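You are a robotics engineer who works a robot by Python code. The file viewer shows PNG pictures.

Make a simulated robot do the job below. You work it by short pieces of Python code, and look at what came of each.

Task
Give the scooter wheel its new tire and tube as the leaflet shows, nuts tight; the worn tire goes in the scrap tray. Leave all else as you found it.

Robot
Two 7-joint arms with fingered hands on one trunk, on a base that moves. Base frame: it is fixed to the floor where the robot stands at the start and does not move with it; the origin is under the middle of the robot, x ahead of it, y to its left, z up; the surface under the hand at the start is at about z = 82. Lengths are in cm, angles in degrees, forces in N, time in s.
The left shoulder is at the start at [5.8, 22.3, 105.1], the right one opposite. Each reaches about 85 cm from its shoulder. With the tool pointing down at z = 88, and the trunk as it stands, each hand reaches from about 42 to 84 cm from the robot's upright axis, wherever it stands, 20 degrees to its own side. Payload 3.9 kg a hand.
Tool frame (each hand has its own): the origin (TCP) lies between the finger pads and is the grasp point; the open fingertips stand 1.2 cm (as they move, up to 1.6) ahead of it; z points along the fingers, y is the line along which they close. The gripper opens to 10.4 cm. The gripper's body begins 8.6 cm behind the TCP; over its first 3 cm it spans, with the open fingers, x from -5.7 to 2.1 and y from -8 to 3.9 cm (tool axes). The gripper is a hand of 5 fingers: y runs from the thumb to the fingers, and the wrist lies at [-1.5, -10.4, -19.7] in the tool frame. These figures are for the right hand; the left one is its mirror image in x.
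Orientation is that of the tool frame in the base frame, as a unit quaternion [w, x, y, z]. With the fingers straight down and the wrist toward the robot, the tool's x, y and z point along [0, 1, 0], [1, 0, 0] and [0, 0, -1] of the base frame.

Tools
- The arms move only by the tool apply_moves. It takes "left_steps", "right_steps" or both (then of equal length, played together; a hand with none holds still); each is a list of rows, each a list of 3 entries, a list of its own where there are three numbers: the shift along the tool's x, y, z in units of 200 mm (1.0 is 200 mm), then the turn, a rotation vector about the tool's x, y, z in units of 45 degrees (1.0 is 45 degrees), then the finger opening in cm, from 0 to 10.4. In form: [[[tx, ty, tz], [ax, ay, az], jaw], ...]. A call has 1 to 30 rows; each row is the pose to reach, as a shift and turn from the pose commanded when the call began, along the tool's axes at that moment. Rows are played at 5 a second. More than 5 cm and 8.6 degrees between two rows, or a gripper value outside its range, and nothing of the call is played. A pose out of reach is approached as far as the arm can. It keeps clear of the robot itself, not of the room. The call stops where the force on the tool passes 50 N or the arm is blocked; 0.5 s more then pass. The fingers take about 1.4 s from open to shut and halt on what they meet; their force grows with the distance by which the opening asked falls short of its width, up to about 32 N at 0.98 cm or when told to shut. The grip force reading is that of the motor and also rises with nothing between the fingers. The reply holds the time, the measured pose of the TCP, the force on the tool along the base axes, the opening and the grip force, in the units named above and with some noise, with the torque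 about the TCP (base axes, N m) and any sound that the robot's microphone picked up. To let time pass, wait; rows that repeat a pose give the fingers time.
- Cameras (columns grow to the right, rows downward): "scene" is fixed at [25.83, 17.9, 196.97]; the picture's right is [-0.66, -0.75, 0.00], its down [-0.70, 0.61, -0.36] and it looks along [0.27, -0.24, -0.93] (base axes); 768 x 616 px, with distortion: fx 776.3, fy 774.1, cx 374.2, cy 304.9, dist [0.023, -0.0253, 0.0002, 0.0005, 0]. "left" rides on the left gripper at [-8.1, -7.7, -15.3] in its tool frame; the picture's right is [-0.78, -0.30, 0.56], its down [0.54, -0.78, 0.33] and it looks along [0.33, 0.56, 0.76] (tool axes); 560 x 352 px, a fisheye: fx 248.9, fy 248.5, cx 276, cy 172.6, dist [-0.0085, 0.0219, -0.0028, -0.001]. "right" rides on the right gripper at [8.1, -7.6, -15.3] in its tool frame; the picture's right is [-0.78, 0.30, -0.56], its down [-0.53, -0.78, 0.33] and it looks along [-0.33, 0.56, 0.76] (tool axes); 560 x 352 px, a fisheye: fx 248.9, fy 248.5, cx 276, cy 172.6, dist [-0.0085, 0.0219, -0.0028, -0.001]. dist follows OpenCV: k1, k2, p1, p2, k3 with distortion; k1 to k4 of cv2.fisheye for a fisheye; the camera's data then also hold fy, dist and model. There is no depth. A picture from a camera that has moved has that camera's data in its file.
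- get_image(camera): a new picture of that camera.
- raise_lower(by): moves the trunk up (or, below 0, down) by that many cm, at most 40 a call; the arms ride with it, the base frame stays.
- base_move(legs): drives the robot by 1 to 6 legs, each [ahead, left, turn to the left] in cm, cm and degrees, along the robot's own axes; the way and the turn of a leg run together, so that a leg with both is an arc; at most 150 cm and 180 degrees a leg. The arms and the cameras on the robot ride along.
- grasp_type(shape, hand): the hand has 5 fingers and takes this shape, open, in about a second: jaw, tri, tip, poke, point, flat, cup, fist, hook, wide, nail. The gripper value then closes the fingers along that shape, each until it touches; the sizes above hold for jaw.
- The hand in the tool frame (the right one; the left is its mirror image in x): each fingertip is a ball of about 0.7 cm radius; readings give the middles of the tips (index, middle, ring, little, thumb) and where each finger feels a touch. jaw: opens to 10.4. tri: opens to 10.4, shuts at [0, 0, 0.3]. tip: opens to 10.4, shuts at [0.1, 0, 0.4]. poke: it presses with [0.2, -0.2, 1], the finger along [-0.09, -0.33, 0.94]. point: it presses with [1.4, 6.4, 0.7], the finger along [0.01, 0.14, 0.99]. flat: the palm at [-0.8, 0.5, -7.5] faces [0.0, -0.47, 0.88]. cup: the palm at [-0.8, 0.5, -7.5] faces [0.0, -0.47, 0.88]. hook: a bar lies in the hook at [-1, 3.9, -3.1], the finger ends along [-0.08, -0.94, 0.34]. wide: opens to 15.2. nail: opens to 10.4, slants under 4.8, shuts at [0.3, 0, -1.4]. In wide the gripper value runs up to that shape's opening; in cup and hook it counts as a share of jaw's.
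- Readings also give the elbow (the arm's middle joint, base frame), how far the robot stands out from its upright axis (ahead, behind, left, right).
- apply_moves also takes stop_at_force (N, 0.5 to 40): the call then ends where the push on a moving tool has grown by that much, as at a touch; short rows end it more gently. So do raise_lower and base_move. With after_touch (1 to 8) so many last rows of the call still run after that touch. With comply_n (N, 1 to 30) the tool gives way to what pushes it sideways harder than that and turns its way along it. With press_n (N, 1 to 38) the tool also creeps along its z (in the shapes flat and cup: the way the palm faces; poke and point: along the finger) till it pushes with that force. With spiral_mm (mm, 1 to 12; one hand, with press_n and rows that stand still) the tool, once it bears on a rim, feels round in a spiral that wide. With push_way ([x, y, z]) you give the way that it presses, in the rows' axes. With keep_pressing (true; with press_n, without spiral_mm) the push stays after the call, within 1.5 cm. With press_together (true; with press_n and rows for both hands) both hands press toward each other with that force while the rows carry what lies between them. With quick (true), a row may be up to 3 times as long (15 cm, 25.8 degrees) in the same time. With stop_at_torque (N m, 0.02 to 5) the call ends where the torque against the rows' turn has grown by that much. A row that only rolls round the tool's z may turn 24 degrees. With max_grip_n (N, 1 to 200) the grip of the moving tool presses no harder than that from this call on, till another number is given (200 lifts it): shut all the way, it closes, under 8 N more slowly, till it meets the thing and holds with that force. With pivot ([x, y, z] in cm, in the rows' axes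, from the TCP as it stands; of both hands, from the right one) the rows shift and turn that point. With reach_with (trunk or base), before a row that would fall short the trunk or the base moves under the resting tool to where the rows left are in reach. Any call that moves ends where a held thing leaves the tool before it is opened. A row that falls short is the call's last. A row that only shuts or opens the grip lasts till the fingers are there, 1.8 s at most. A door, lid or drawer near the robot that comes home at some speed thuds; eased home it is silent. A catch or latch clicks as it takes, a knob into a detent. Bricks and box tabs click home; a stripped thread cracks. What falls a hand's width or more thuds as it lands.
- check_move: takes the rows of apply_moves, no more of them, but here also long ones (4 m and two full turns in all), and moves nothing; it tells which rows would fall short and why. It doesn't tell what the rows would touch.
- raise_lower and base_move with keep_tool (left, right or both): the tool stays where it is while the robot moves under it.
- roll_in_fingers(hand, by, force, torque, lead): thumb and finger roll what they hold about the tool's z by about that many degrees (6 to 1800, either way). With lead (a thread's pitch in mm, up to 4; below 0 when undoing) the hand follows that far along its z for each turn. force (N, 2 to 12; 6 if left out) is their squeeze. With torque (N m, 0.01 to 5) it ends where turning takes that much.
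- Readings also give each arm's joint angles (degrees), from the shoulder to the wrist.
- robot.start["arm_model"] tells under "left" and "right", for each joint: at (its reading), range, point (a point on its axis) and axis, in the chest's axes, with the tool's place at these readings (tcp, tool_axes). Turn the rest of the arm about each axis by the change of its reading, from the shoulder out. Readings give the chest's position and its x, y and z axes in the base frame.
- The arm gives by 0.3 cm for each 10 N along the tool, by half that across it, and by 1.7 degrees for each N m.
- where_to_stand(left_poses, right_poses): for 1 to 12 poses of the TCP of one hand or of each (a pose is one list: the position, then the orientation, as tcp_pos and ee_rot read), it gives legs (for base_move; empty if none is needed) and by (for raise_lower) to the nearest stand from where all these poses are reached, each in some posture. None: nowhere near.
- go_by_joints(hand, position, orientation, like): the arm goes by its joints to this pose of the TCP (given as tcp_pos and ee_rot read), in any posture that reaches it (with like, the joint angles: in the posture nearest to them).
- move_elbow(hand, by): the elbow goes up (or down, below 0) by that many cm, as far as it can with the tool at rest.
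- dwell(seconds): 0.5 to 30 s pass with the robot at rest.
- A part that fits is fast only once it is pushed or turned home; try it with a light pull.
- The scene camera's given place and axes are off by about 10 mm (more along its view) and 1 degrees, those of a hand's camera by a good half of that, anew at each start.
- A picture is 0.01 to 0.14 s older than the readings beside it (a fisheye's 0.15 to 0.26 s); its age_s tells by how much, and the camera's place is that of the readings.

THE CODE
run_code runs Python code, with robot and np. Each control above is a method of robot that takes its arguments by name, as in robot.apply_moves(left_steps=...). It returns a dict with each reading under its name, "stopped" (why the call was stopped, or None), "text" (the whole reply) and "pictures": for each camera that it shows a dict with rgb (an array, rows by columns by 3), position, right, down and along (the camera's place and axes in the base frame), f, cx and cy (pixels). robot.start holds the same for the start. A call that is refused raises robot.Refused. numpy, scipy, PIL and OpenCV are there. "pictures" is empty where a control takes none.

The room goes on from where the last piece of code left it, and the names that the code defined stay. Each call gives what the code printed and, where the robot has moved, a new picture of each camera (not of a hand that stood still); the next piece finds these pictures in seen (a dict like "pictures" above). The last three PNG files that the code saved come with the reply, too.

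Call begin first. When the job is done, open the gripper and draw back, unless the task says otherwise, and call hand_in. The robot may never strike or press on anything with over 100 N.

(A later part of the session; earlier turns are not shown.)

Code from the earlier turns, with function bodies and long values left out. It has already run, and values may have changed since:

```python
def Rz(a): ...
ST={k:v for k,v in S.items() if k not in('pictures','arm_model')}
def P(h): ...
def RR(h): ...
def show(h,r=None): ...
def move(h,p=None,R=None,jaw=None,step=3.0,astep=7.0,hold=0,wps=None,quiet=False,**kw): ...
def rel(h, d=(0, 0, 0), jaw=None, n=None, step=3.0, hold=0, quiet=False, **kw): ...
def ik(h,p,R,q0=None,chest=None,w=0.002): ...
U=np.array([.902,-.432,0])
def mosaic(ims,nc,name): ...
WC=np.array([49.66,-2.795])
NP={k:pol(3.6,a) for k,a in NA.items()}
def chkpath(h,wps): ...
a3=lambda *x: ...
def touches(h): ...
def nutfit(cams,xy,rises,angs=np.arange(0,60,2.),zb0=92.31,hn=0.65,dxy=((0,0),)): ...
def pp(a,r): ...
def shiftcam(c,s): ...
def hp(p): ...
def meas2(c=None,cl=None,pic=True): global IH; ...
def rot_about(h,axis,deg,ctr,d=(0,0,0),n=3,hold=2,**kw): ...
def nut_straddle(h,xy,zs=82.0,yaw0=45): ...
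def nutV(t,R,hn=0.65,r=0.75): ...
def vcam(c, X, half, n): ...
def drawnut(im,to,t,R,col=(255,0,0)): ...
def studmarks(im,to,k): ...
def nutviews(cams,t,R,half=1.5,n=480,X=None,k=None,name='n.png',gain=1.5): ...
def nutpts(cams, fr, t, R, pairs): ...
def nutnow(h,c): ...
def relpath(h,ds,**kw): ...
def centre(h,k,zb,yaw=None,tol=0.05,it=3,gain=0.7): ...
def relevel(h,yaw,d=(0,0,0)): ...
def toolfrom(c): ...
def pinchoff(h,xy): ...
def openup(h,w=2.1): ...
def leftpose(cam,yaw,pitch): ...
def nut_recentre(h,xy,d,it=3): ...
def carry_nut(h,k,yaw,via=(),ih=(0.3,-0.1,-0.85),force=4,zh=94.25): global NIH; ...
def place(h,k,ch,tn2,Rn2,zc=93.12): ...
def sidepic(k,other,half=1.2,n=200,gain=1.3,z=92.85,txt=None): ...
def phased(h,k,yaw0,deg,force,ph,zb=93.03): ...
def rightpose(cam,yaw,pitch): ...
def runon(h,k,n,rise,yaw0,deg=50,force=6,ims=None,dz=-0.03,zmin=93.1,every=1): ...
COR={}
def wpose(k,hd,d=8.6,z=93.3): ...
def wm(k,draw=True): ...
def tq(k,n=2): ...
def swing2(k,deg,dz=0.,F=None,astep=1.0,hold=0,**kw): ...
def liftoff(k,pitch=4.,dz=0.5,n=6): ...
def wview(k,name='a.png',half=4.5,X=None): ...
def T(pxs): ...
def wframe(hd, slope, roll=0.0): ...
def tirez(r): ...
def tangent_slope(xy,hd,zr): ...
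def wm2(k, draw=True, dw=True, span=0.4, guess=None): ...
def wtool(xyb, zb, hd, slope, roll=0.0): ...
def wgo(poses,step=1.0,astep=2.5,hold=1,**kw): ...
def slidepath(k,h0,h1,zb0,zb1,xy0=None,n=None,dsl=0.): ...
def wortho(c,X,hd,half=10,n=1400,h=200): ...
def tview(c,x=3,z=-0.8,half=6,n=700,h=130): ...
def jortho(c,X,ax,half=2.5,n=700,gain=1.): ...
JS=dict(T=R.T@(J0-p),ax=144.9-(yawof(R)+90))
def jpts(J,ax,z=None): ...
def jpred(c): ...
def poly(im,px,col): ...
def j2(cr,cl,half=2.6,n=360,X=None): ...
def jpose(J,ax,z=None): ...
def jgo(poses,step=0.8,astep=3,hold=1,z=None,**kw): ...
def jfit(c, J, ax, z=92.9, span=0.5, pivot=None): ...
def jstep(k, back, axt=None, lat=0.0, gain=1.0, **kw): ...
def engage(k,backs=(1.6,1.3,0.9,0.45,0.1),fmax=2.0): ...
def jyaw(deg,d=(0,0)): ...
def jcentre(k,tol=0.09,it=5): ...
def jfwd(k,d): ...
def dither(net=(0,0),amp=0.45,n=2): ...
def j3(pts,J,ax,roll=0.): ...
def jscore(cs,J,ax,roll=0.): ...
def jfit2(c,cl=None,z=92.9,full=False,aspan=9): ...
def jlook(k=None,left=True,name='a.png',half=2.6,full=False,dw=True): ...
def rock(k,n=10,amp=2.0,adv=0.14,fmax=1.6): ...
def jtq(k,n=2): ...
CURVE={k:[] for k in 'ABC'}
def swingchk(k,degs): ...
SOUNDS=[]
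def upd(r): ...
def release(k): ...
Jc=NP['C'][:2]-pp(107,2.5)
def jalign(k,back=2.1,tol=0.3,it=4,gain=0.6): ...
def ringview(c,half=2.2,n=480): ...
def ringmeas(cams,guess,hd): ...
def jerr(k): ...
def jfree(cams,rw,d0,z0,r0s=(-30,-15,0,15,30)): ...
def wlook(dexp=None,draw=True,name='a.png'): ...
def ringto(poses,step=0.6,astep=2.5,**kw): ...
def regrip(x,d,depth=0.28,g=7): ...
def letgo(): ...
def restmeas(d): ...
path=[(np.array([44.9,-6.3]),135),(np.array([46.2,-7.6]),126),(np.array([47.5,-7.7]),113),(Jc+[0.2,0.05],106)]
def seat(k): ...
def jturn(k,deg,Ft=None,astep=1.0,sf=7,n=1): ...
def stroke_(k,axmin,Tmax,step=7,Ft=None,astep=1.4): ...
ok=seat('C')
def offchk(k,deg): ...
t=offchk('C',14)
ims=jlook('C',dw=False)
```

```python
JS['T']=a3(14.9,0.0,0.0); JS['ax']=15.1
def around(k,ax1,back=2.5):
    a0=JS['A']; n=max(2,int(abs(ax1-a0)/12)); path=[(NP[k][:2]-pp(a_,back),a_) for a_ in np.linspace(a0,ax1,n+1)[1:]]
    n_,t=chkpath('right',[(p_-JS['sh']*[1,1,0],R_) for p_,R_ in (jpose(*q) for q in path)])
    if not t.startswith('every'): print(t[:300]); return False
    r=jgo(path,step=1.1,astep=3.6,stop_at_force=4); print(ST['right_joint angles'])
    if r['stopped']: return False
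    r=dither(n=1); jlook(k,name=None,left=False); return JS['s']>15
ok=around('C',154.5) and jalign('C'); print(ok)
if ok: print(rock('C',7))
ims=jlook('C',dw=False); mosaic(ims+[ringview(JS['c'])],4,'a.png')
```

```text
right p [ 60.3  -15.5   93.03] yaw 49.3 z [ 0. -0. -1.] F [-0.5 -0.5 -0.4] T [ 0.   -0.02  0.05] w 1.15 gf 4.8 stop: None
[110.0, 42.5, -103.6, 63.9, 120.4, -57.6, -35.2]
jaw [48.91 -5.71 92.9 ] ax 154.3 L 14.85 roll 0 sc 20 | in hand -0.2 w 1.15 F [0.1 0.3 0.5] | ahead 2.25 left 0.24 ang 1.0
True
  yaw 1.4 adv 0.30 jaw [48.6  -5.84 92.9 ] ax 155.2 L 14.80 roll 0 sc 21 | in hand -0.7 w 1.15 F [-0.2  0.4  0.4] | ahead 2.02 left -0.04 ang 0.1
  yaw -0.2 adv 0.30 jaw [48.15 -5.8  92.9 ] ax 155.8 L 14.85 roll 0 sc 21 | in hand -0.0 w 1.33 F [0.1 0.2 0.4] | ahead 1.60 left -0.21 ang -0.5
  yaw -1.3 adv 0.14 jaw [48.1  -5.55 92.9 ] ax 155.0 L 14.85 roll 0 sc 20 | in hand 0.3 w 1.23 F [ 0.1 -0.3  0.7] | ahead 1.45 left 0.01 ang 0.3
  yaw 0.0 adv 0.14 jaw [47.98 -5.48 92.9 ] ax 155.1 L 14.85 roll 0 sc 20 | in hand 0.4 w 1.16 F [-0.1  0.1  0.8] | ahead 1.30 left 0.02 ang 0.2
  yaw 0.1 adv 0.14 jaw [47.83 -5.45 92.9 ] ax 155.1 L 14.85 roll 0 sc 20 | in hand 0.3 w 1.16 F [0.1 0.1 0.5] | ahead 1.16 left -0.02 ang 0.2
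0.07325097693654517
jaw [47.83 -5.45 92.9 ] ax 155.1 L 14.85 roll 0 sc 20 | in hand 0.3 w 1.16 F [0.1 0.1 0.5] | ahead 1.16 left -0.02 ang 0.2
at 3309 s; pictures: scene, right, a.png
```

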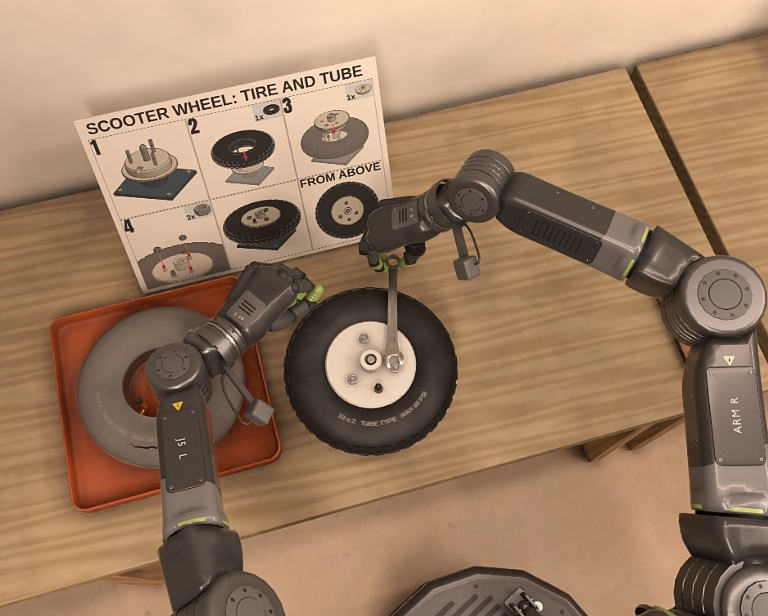

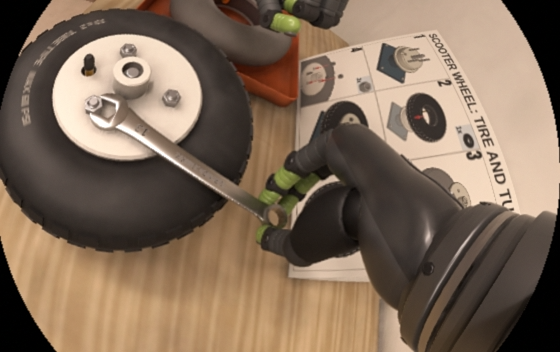

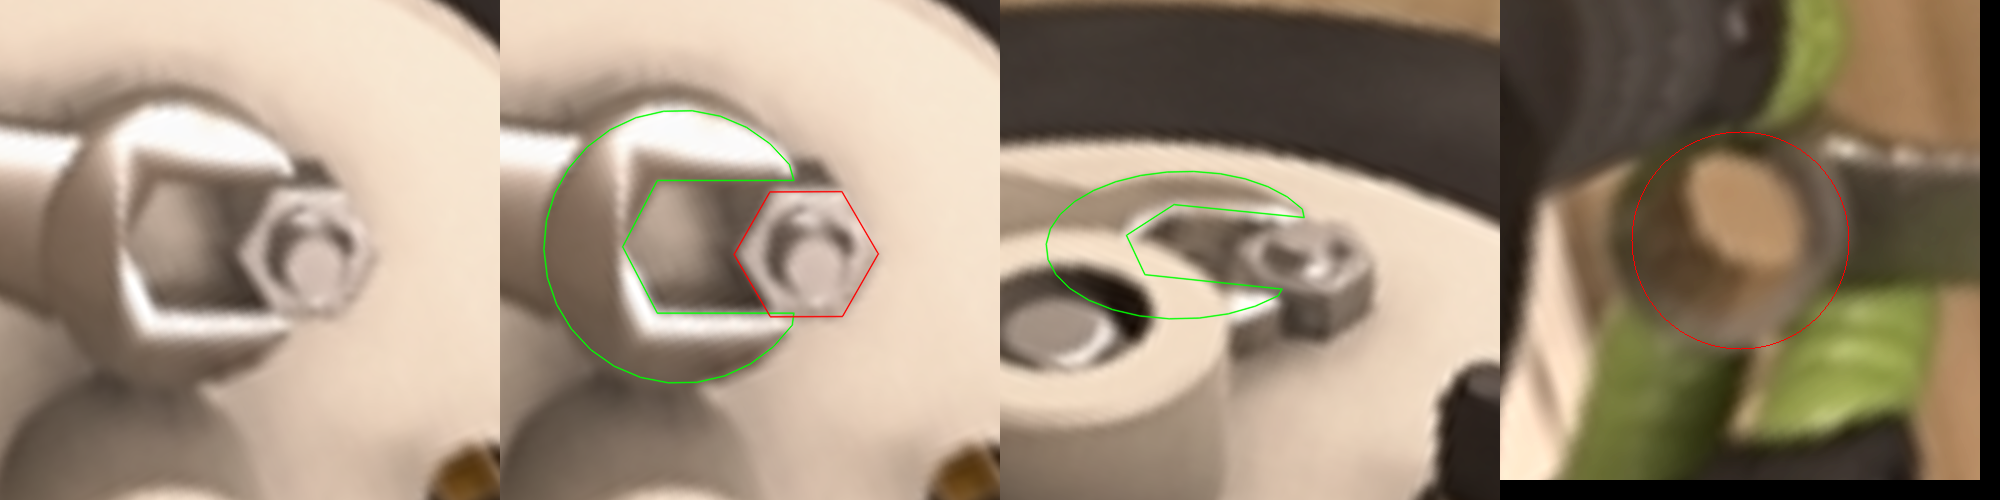

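```python
ok=seat('C'); print(ok)
if ok: print(stroke_('C',74,0.62,step=8))
print(ST['right_joint angles']); ims=jlook('C',dw=False); mosaic(ims+[ringview(JS['c'])],4,'a.png')
```

```text
jaw [47.54 -5.26 92.9 ] ax 154.8 L 14.80 roll 0 sc 20 | in hand 0.1 w 1.16 F [-0.2 -0.3  0.3] | ahead 0.81 left 0.04 ang 0.5
jaw [47.19 -5.09 92.9 ] ax 155.0 L 14.80 roll 0 sc 22 | in hand 0.2 w 1.12 F [-0.4  0.   0.3] | ahead 0.43 left 0.04 ang 0.3
jaw [46.87 -4.96 92.9 ] ax 155.0 L 14.85 roll 0 sc 23 | in hand 0.3 w 1.22 F [-2.4 -0.4  0.8] | ahead 0.09 left 0.02 ang 0.3
blocked -2.370409159211735 None
True
jaw [46.9  -4.96 92.9 ] ax 147.3 L 14.85 roll 0 sc 22 | in hand 0.5 w 1.21 F [-2.9  2.3  0.6] | ahead 0.11 left 0.05 ang 8.0
     T 0.32 gf 6.7 
jaw [46.88 -5.03 92.9 ] ax 139.6 L 14.85 roll 0 sc 22 | in hand 0.8 w 1.21 F [-1.9  2.6  0.6] | ahead 0.14 left 0.00 ang 15.7
     T 0.39 gf 6.9 
jaw [46.88 -4.96 92.9 ] ax 131.4 L 14.95 roll 0 sc 20 | in hand 0.3 w 1.20 F [0.2 2.7 0.6] | ahead 0.09 left 0.07 ang 23.9
     T 0.39 gf 6.9 
jaw [46.83 -5.03 92.9 ] ax 123.8 L 14.95 roll 0 sc 21 | in hand 0.8 w 1.24 F [1.6 2.9 0.5] | ahead 0.13 left 0.00 ang -28.5
     T 0.42 gf 6.7 
jaw [46.88 -5.   92.9 ] ax 115.3 L 14.95 roll 0 sc 20 | in hand 0.7 w 1.19 F [-0.3  3.4  0.6] | ahead 0.13 left 0.08 ang -20.0
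     T 0.54 gf 6.7 
jaw [46.89 -5.02 92.9 ] ax 107.7 L 14.95 roll 0 sc 19 | in hand 1.2 w 1.18 F [0.4 3.6 0.4] | ahead 0.14 left 0.10 ang -12.4
     T 0.50 gf 7.5 
jaw [46.85 -5.04 92.9 ] ax 99.7 L 15.00 roll 0 sc 20 | in hand 1.2 w 1.18 F [1.3 3.9 1. ] | ahead 0.15 left 0.08 ang -4.3
     T 0.56 gf 7.3 
jaw [46.83 -5.04 92.9 ] ax 92.3 L 15.00 roll 0 sc 19 | in hand 1.4 w 1.09 F [1.6 4.8 1.2] | ahead 0.14 left 0.07 ang 3.0
     T 0.69 gf 6.7 
halt
(np.float64(0.6864201669897532), None)
[131.8, 66.2, -120.3, 123.8, 65.3, -72.0, 75.6]
jaw [46.83 -5.04 92.9 ] ax 92.3 L 15.00 roll 0 sc 20 | in hand 1.4 w 1.09 F [1.6 4.8 1.2] | ahead 0.14 left 0.07 ang 3.0
at 3331 s; pictures: scene, right, a.png
```

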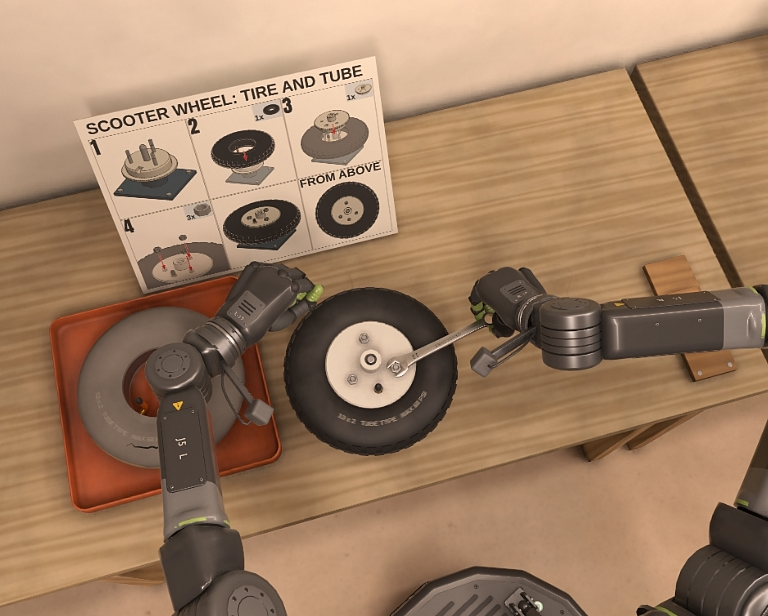

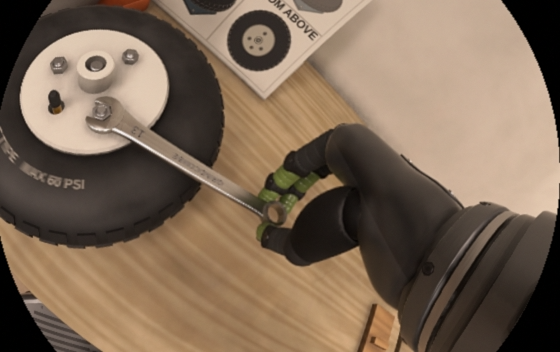

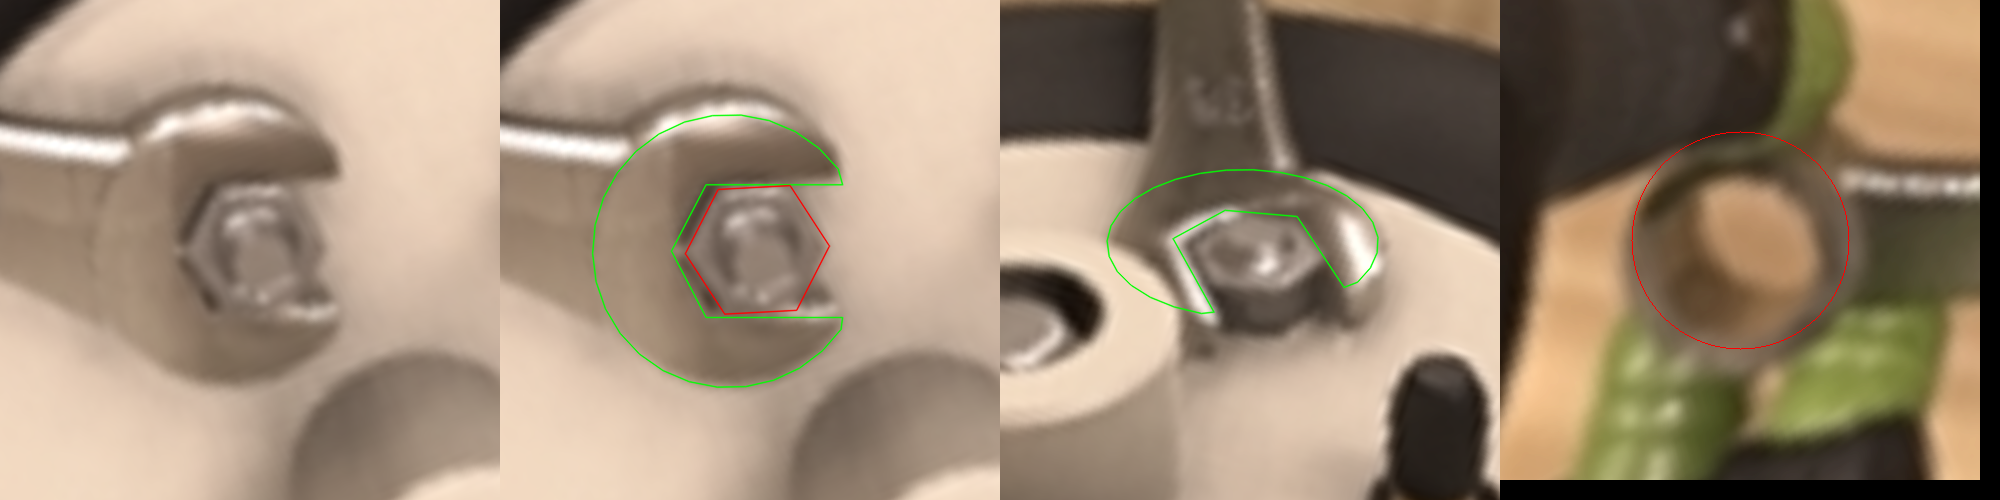

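```python
T_,Ft=jtq('C',3); print(T_,Ft)
for i in range(2):
    T_,Ft,s=jturn('C',2.5,Ft,n=3)
    if s or T_>0.72: break
COR['C']=(JS['A']+4)%60; print(COR,SOUNDS[-3:])
```

```text
0.6851717788367336 [1.73 4.56 1.24]
jaw [46.84 -5.04 92.9 ] ax 89.7 L 15.00 roll 0 sc 19 | in hand 1.7 w 1.08 F [0.  4.9 0.9] | ahead 0.15 left 0.09 ang 5.6
     T 0.69 gf 7.9 
jaw [46.83 -5.01 92.9 ] ax 87.1 L 15.05 roll 0 sc 20 | in hand 1.6 w 1.08 F [1.5 4.8 0.9] | ahead 0.11 left 0.08 ang 8.2
     T 0.72 gf 7.2 
{'A': np.float64(49.943560790532054), 'B': np.float64(58.0), 'C': np.float64(31.133918073043432)} [(3143.1, 'right hand out of reach, approached as far as the arm can: row 4 (row 4: joint 4 at its end (1 is at the shoulder); short by 0.4 cm and 0.0 degrees)'), (3144.7, 'right hand out of reach, approached as far as the arm can: row 4 (row 4: joint 4 at its end (1 is at the shoulder); short by 0.4 cm and 0.0 degrees)'), (3147.3, 'right hand out of reach, approached as far as the arm can: row 1 (row 1: joint 4 at its end (1 is at the shoulder); short by 0.6 cm and 3.0 degrees)')]
at 3337 s; pictures: scene, right
```

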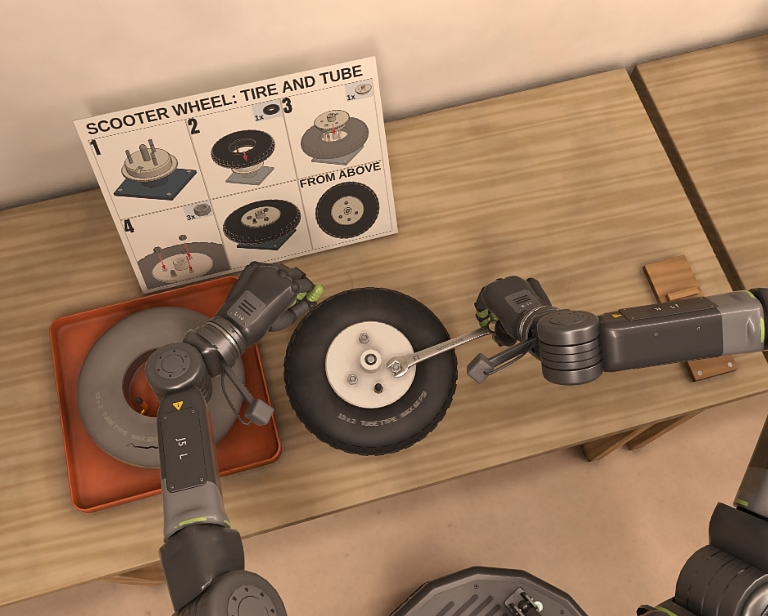

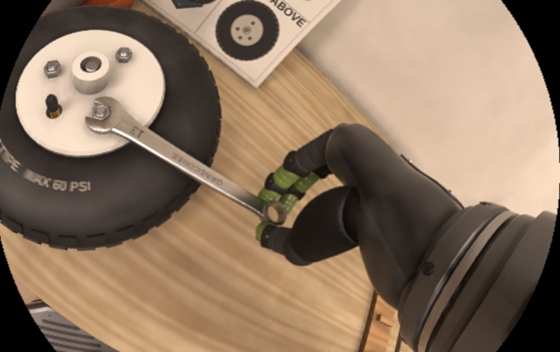

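```python
print(release('C'))
pl,Rl=leftpose((33,19,107),-75,45); print(pl,chkpath('left',[(P('left')+[-3,8,5],RR('left')),(pl,Rl)]))
for sh in [(9.8,0),(12.4,5),(14,9)]:
    out=[]
    for az,ax in [(245,95),(290,135),(335,170),(375,200),(410,222),(439,238)]:
        p,R=jpose(WC[:2]+pp(az,6.0),ax); q_,e=ik('right',p-np.r_[sh,0],R,np.array([90,35,-62,63,99,-82,-45.])); out.append((az,round(e,1),q_.round().astype(int).tolist()))
    print(sh,np.array(ST['robot x, y, heading'][:2])+sh,(np.array(ST['robot x, y, heading'][:2])+sh)@U[:2]); [print('   ',o) for o in out]
```

```text
jaw [46.83 -5.01 92.9 ] ax 90.6 L 14.95 roll 0 sc 20 | in hand 0.5 w 1.18 F [-2.1  0.5  0.5] | ahead 0.11 left 0.07 ang 0.6
     T 0.04 gf 5.0 
jaw [46.88 -5.57 92.9 ] ax 91.1 L 15.00 roll 0 sc 17 | in hand 0.8 w 1.11 F [ 1.  -0.2  0.4] | ahead 0.67 left 0.11 ang 0.1
jaw [46.67 -6.3  92.9 ] ax 91.8 L 15.00 roll 0 sc 18 | in hand 1.6 w 1.14 F [0.4 0.2 0.6] | ahead 1.41 left -0.12 ang -0.6
jaw [46.47 -7.   92.9 ] ax 92.6 L 14.95 roll 0 sc 20 | in hand 2.4 w 1.08 F [ 0.2 -0.1  0.1] | ahead 2.09 left -0.37 ang -1.5
jaw [46.53 -7.29 92.9 ] ax 92.4 L 14.95 roll 0 sc 19 | in hand 2.3 w 1.08 F [-0.2 -0.1  0.4] | ahead 2.39 left -0.32 ang -1.3
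True
[ 45.03   5.39 101.63] (4, 'every row is in reach\nleft fingertips at the last pose, as now bent (base frame): [[43.3, 9.5, 105.3], [44.7, 10.0, 105.1], [46.1, 10.9, 105.3], [47.2, 11.5, 105.7], [43.0, 5.0, 104.2]]')
(9.8, 0) [ 5.06 10.55] 0.006520000000000588
    (245, 0.0, [83, 86, -64, 138, 65, -82, 64])
    (290, 0.0, [81, 65, -60, 99, 83, -69, 4])
    (335, 0.0, [89, 36, -62, 61, 97, -78, -41])
    (375, 0.0, [97, 8, -63, 22, 101, -92, -77])
    (410, 0.5, [100, -7, -66, 8, 104, -100, -95])
    (439, 0.0, [97, -8, -63, 21, 102, -105, -95])
(12.4, 5) [ 7.66 15.55] 0.1917199999999999
    (245, 0.0, [90, 98, -72, 137, 69, -74, 55])
    (290, 0.0, [81, 74, -62, 100, 90, -66, -3])
    (335, 0.0, [87, 44, -61, 67, 99, -80, -43])
    (375, 0.0, [92, 21, -62, 43, 103, -92, -70])
    (410, 0.0, [93, 11, -63, 40, 104, -100, -81])
    (439, 0.0, [91, 8, -64, 50, 107, -104, -83])
(14, 9) [ 9.26 19.55] -0.09308000000000005
    (245, 0.0, [94, 106, -77, 135, 72, -69, 45])
    (290, 0.0, [82, 79, -64, 98, 95, -65, -10])
    (335, 0.0, [86, 49, -60, 68, 101, -81, -46])
    (375, 0.0, [91, 28, -61, 50, 104, -94, -69])
    (410, 0.0, [91, 19, -62, 51, 106, -101, -79])
    (439, 0.0, [89, 16, -63, 60, 109, -104, -81])
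at 3346 s; pictures: scene, right
```

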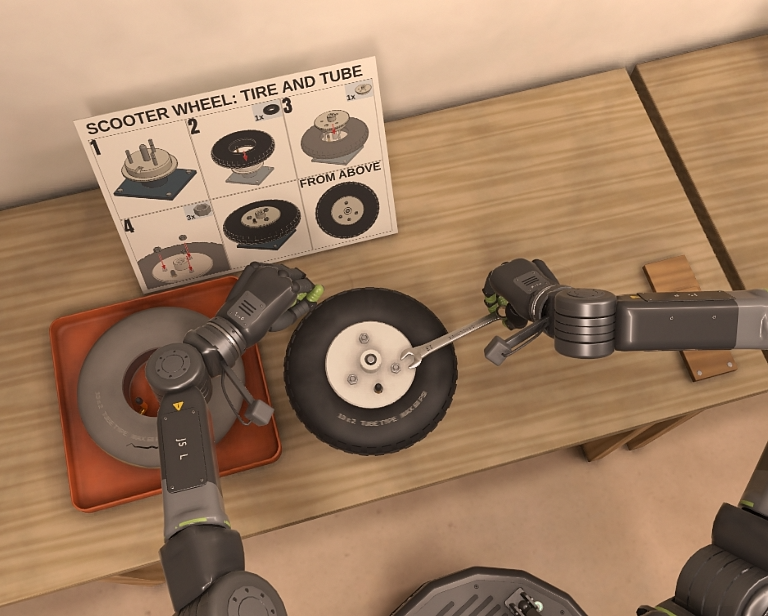

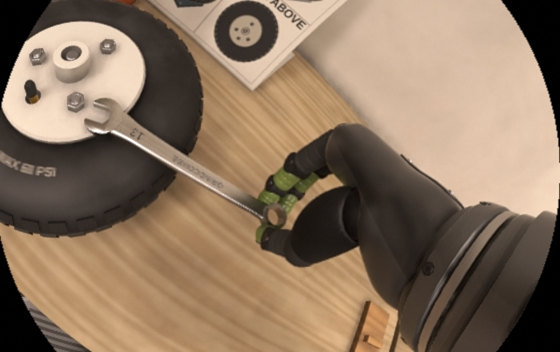

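```python
pl,Rl=leftpose((31,29,112),-78,35); print(pl)
wl=[(P('left')+[-3,9,5],RR('left')),(pl,Rl)]; n_,t=chkpath('left',wl); print(t[:100]); assert t.startswith('every')
print(ik('left',pl-a3(12.4,5,0),Rl))
r=move('left',wps=wl,step=3,astep=6,stop_at_force=6,hold=1)
JS['T']=a3(14.95,0.0,0.0); JS['ax']=15.1
r=jgo([(WC[:2]+pp(az,5.7),ax) for az,ax in ((250,104),(270,120),(290,135))],step=1.1,astep=3.6,stop_at_force=4)
jlook(None,name=None,left=False); assert JS['s']>15
pb=P('right')
r=upd(robot.base_move(legs=[[12.3,5.0,0]],keep_tool='both',stop_at_force=8)); print(r['stopped'],ST['robot x, y, heading'],P('right')-pb,ST['right_joint angles'],ST['left_joint angles'],touches('right')); show('right'); show('left')
ims=jlook(None); mosaic(ims+[ringview(JS['c'])],4,'a.png')
```

```text
[ 42.06  15.93 103.88]
every row is in reach
left fingertips at the last pose, as now bent (base frame): [[40.7, 19.4, 108.
(array([ 147.71,   50.17, -133.33,  135.58,   40.3 ,    8.58,   68.09]), 0.002493897212886352)
left p [ 42.18  15.77 103.9 ] yaw -78.2 z [ 0.12 -0.56 -0.82] F [ 0.2 -0.2 -0.6] T [-0.02  0.03 -0.01] w 9.6 gf 0.1 stop: None
right p [ 58.8  -20.81  92.83] yaw 30.4 z [-0.   -0.01 -1.  ] F [ 0.2  0.  -0.2] T [-0.01  0.03 -0.01] w 1.22 gf 4.4 stop: None
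jaw [51.3  -7.92 92.9 ] ax 135.3 L 14.90 roll 0 sc 22 | in hand -0.1 w 1.23 F [-0.1 -0.3 -0. ]
None [7.49, 15.16, -0.2] [-0.22 -0.3   0.09] [116.6, 75.0, -104.6, 100.4, 99.3, -56.4, -6.5] [143.1, 52.4, -128.1, 135.4, 16.3, 6.9, 90.9] [array([0.59, 0.68, 0.33]), array([-0.67,  0.93,  0.31]), None, None, array([-0.11, -1.01,  0.33])]
right p [ 58.6  -21.12  92.92] yaw 30.1 z [-0. -0. -1.] F [-0.4  0.8 -0.1] T [0.01 0.01 0.01] w 1.22 gf 4.3 stop: None
left p [ 41.86  15.68 103.73] yaw -78.3 z [ 0.12 -0.56 -0.82] F [ 0.9 -0.3  0.9] T [ 0.    0.   -0.02] w 9.6 gf 0.1 stop: None
jaw [50.42 -8.52 92.9 ] ax 137.7 L 14.90 roll 0 sc 22 | in hand 2.5 w 1.19 F [-0.   0.2  0.3]
at 3370 s; pictures: scene, right, left, a.png
```

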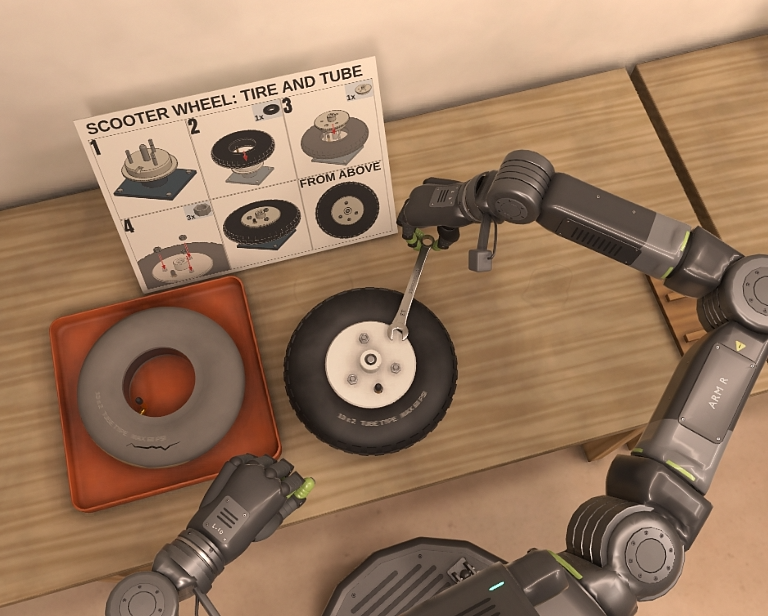

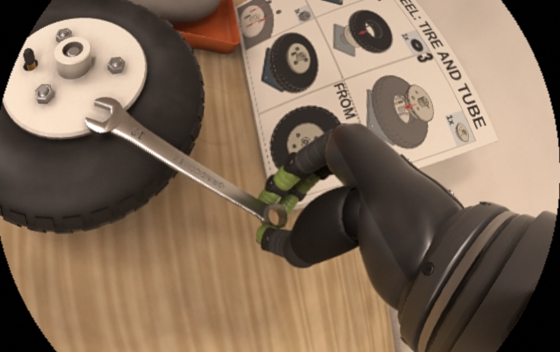

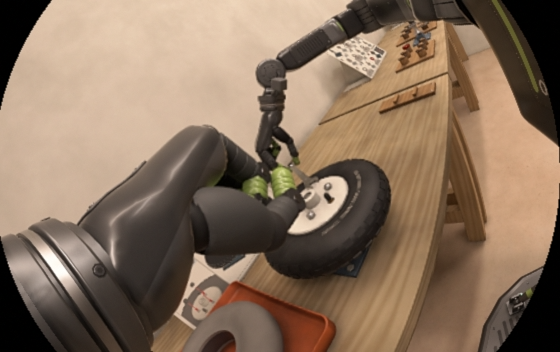

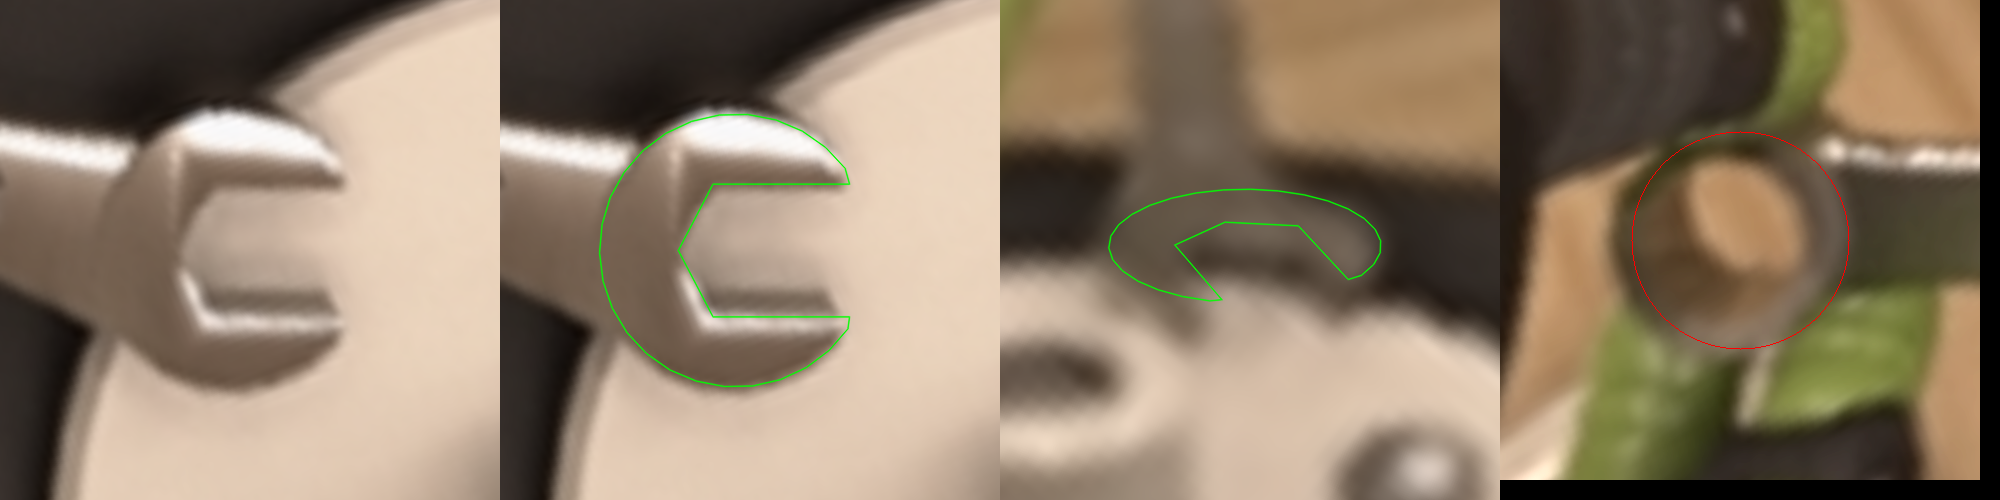

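```python
JS['T']=a3(14.9,0.0,0.0); JS['ax']=15.1
path=[(WC[:2]+pp(az,r_),ax) for az,r_,ax in ((300,5.9,144),(318,6.1,158),(335,6.2,172),(352,6.1,184),(375,5.9,200))]
n_,t=chkpath('right',[(p_-JS['sh']*[1,1,0],R_) for p_,R_ in (jpose(*q) for q in path)]); print(t[:60]); assert t.startswith('every')
r=jgo(path,step=1.1,astep=3.6,stop_at_force=4); jlook(None,name=None,left=False); print(ST['right_joint angles']); assert JS['s']>14 and not r['stopped']
JS['T']=a3(14.9,0.0,0.0); JS['ax']=15.1
path=[(WC[:2]+pp(az,r_),ax) for az,r_,ax in ((395,5.8,212),(415,5.8,224))]+[(NP['B'][:2]-pp(238,2.5),238)]
n_,t=chkpath('right',[(p_-JS['sh']*[1,1,0],R_) for p_,R_ in (jpose(*q) for q in path)]); print(t[:60]); assert t.startswith('every')
r=jgo(path,step=1.1,astep=3.6,stop_at_force=4); print(ST['right_joint angles'])
r=dither(n=1); jlook('B',name=None,left=False)
print(nutfit([JS['c']],NP['B'][:2],[0.],angs=np.arange(0,60,1.)))
ims=jlook('B',dw=False,left=False); mosaic(ims+[ringview(JS['c'])],3,'a.png')
```

```text
every row is in reach
right fingertips at the last pose, as 
right p [70.39 -0.18 92.97] yaw 94.8 z [ 0.  0. -1.] F [-0.4 -0.1 -0.4] T [0.02 0.01 0.  ] w 1.19 gf 4.8 stop: None
jaw [55.49 -2.2  92.9 ] ax 203.0 L 14.85 roll 0 sc 23 | in hand 3.1 w 1.19 F [ 0.  -0.1  0.5]
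[102.5, 21.8, -92.1, 39.3, 129.2, -85.4, -77.8]
every row is in reach
right fingertips at the last pose, as 
right p [61.53 13.01 92.91] yaw 133.1 z [ 0. -0. -1.] F [ 0.7  0.8 -1.1] T [-0.03 -0.03  0.02] w 1.19 gf 5.1 stop: None
[102.5, 9.8, -91.0, 48.1, 130.7, -95.4, -92.0]
jaw [51.22  2.22 92.9 ] ax 240.4 L 14.90 roll 0 sc 24 | in hand 2.2 w 1.19 F [0.2 0.  0.2] | ahead 2.17 left -0.78 ang -2.4
(np.float64(17.9465717015381), np.float64(55.0), 0.0, (0, 0))
jaw [51.22  2.22 92.9 ] ax 240.4 L 14.90 roll 0 sc 24 | in hand 2.2 w 1.19 F [0.2 0.  0.2] | ahead 2.17 left -0.78 ang -2.4
at 3392 s; pictures: scene, right, a.png
```

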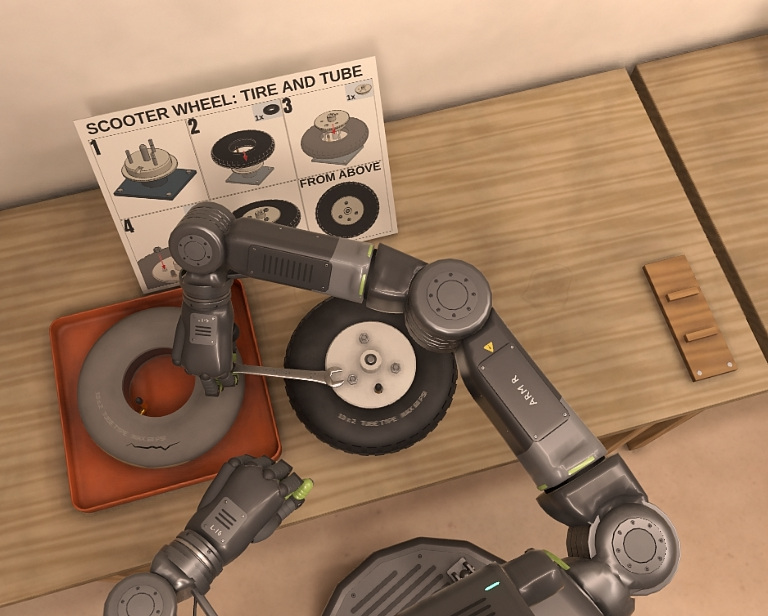

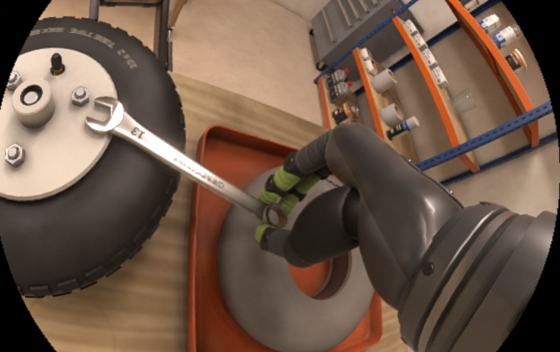

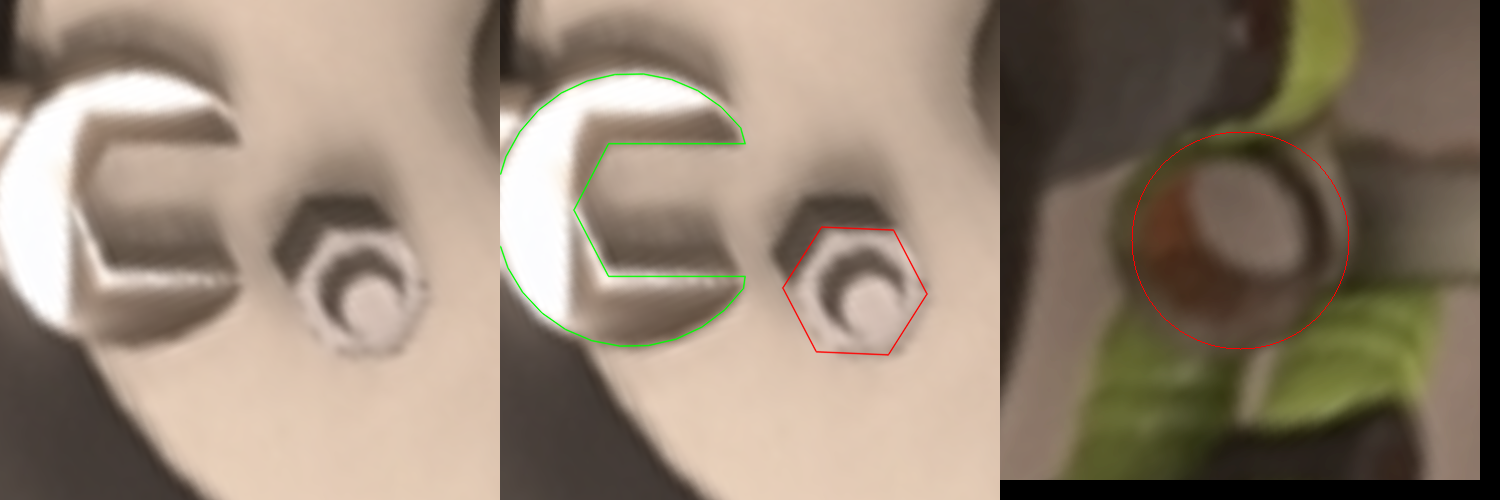

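```python
COR['B']=58
ok=jalign('B'); print(ok)
if ok: print(rock('B',8))
ims=jlook('B',dw=False,left=True); mosaic(ims+[ringview(JS['c'])],4,'a.png')
```

```text
jaw [50.96  2.13 92.9 ] ax 240.3 L 14.90 roll 0 sc 24 | in hand 3.9 w 1.23 F [0.2 0.3 0.4] | ahead 1.97 left -0.60 ang -2.3
jaw [50.48  2.74 92.9 ] ax 237.1 L 14.90 roll 0 sc 24 | in hand 2.3 w 1.18 F [-0.2  0.3  0.6] | ahead 2.25 left 0.25 ang 0.9
True
  yaw 1.5 adv 0.30 jaw [50.25  2.39 92.9 ] ax 237.2 L 14.95 roll 0 sc 24 | in hand 1.0 w 1.18 F [-0.4  0.   0.5] | ahead 1.83 left 0.25 ang 0.8
  yaw 1.5 adv 0.17 jaw [50.49  2.04 92.9 ] ax 238.9 L 14.90 roll 0 sc 24 | in hand 0.9 w 1.18 F [-0.1  0.2  0.3] | ahead 1.66 left -0.19 ang -0.9
  yaw -1.2 adv 0.14 jaw [50.4   1.91 92.9 ] ax 238.8 L 14.90 roll 0 sc 23 | in hand 2.1 w 1.18 F [0.3 0.  0.3] | ahead 1.50 left -0.18 ang -0.8
  yaw -1.2 adv 0.14 jaw [50.28  1.88 92.9 ] ax 238.1 L 14.90 roll 0 sc 23 | in hand 2.7 w 1.18 F [-0.2 -0.1  0.4] | ahead 1.42 left -0.08 ang -0.1
  yaw -0.3 adv 0.14 jaw [50.11  1.76 92.9 ] ax 237.9 L 14.95 roll 0 sc 23 | in hand 2.9 w 1.18 F [ 0.3 -0.3  0.7] | ahead 1.23 left 0.01 ang 0.1
  yaw 0.0 adv 0.14 jaw [50.06  1.69 92.9 ] ax 238.1 L 14.90 roll 0 sc 23 | in hand 3.0 w 1.18 F [ 0.1 -0.1  0.3] | ahead 1.14 left 0.01 ang -0.1
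0.23184577529077005
jaw [50.06  1.69 92.9 ] ax 238.1 L 14.90 roll 0 sc 23 | in hand 3.0 w 1.18 F [ 0.1 -0.1  0.3] | ahead 1.14 left 0.01 ang -0.1
at 3406 s; pictures: scene, right, a.png
```

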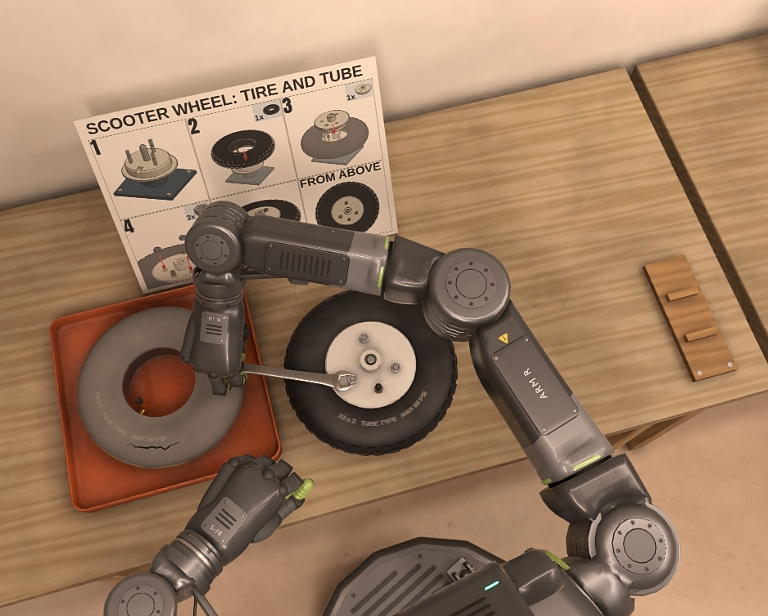

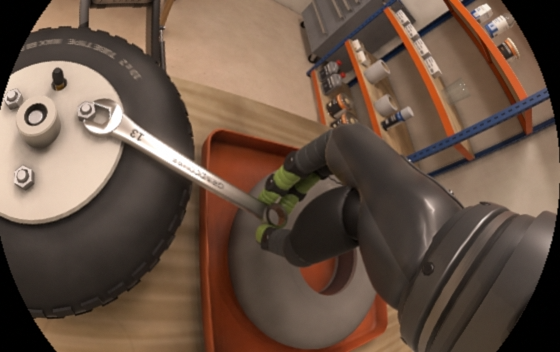

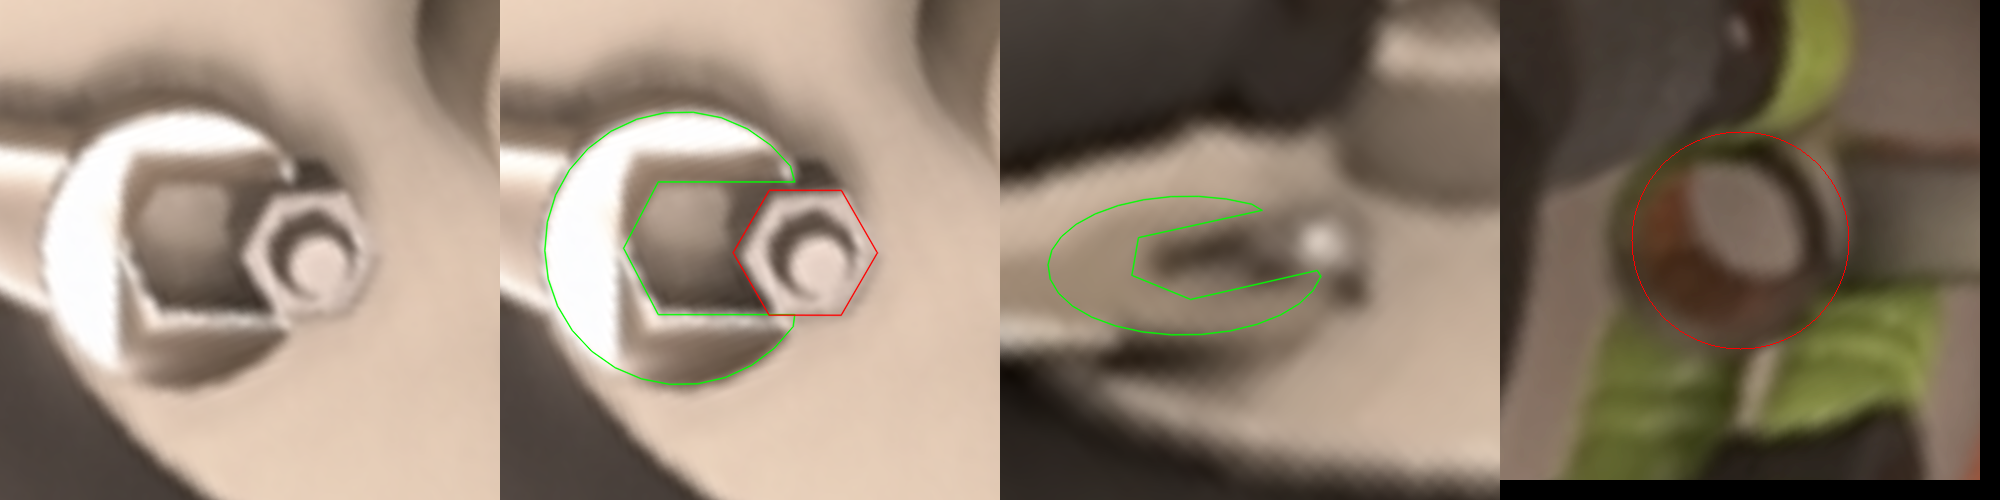

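```python
ok=seat('B'); print(ok)
if ok:
    t=offchk('B',68); print(t)
    if t.startswith('every'):
        T_,s=stroke_('B',170,0.6,step=8.5); print(T_,s,ST['right_joint angles'])
        COR['B']=(JS['A']+4)%60; print(COR)
ims=jlook('B',dw=False); mosaic(ims+[ringview(JS['c'])],4,'a.png')
```

```text
jaw [49.78  1.39 92.9 ] ax 237.9 L 14.95 roll 0 sc 21 | in hand 2.7 w 1.18 F [-0.3  0.4  0.6] | ahead 0.73 left 0.10 ang 0.1
jaw [49.54  1.01 92.9 ] ax 237.7 L 14.85 roll 0 sc 23 | in hand 2.7 w 1.18 F [-0.4  0.4  0.6] | ahead 0.29 left 0.09 ang 0.3
jaw [49.42  0.86 92.9 ] ax 237.8 L 14.90 roll 0 sc 23 | in hand 2.8 w 1.16 F [ 0.2 -0.   0.2] | ahead 0.10 left 0.12 ang 0.2
True
every row is in reach
jaw [49.5   0.88 92.9 ] ax 229.3 L 14.95 roll 0 sc 23 | in hand 2.5 w 1.16 F [ 0.6 -0.   0.6] | ahead 0.15 left 0.08 ang 8.7
     T -0.03 gf 5.2 
jaw [49.52  0.76 92.9 ] ax 221.4 L 14.90 roll 0 sc 22 | in hand 3.2 w 1.15 F [-0.2 -0.2  0.6] | ahead 0.08 left -0.00 ang 16.6
     T -0.01 gf 4.5 
jaw [49.67  0.82 92.9 ] ax 212.4 L 14.85 roll 0 sc 22 | in hand 2.7 w 1.19 F [1.1 0.3 0.3] | ahead 0.25 left -0.01 ang 25.6
     T 0.04 gf 5.2 
jaw [49.67  0.78 92.9 ] ax 204.6 L 14.85 roll 0 sc 23 | in hand 3.4 w 1.04 F [0.4 0.1 0.4] | ahead 0.24 left -0.02 ang -26.6
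     T 0.02 gf 4.5 
jaw [49.57  0.72 92.9 ] ax 195.7 L 14.95 roll 0 sc 23 | in hand 2.8 w 1.02 F [-0.6  0.9  0.2] | ahead 0.14 left -0.01 ang -17.7
     T 0.12 gf 5.0 
jaw [49.65  0.69 92.9 ] ax 187.2 L 14.90 roll 0 sc 24 | in hand 2.7 w 1.01 F [1.  0.8 0.5] | ahead 0.22 left -0.03 ang -9.2
     T 0.12 gf 4.8 
jaw [49.67  0.69 92.9 ] ax 179.0 L 14.85 roll 0 sc 23 | in hand 3.0 w 1.13 F [0.6 1.1 0.6] | ahead 0.25 left 0.01 ang -1.0
     T 0.20 gf 4.7 
jaw [49.66  0.63 92.9 ] ax 170.4 L 14.85 roll 0 sc 23 | in hand 3.0 w 1.11 F [-0.4  1.   0.3] | ahead 0.26 left -0.02 ang 7.6
     T 0.12 gf 5.0 
0.11581690616075807 None [109.0, 50.8, -99.9, 87.0, 116.3, -57.4, -32.4]
{'A': np.float64(49.943560790532054), 'B': np.float64(54.40369563691843), 'C': np.float64(31.133918073043432)}
jaw [49.66  0.63 92.9 ] ax 170.4 L 14.85 roll 0 sc 23 | in hand 3.0 w 1.11 F [-0.4  1.   0.3] | ahead 0.26 left -0.02 ang 4.0
at 3432 s; pictures: scene, right, a.png
```

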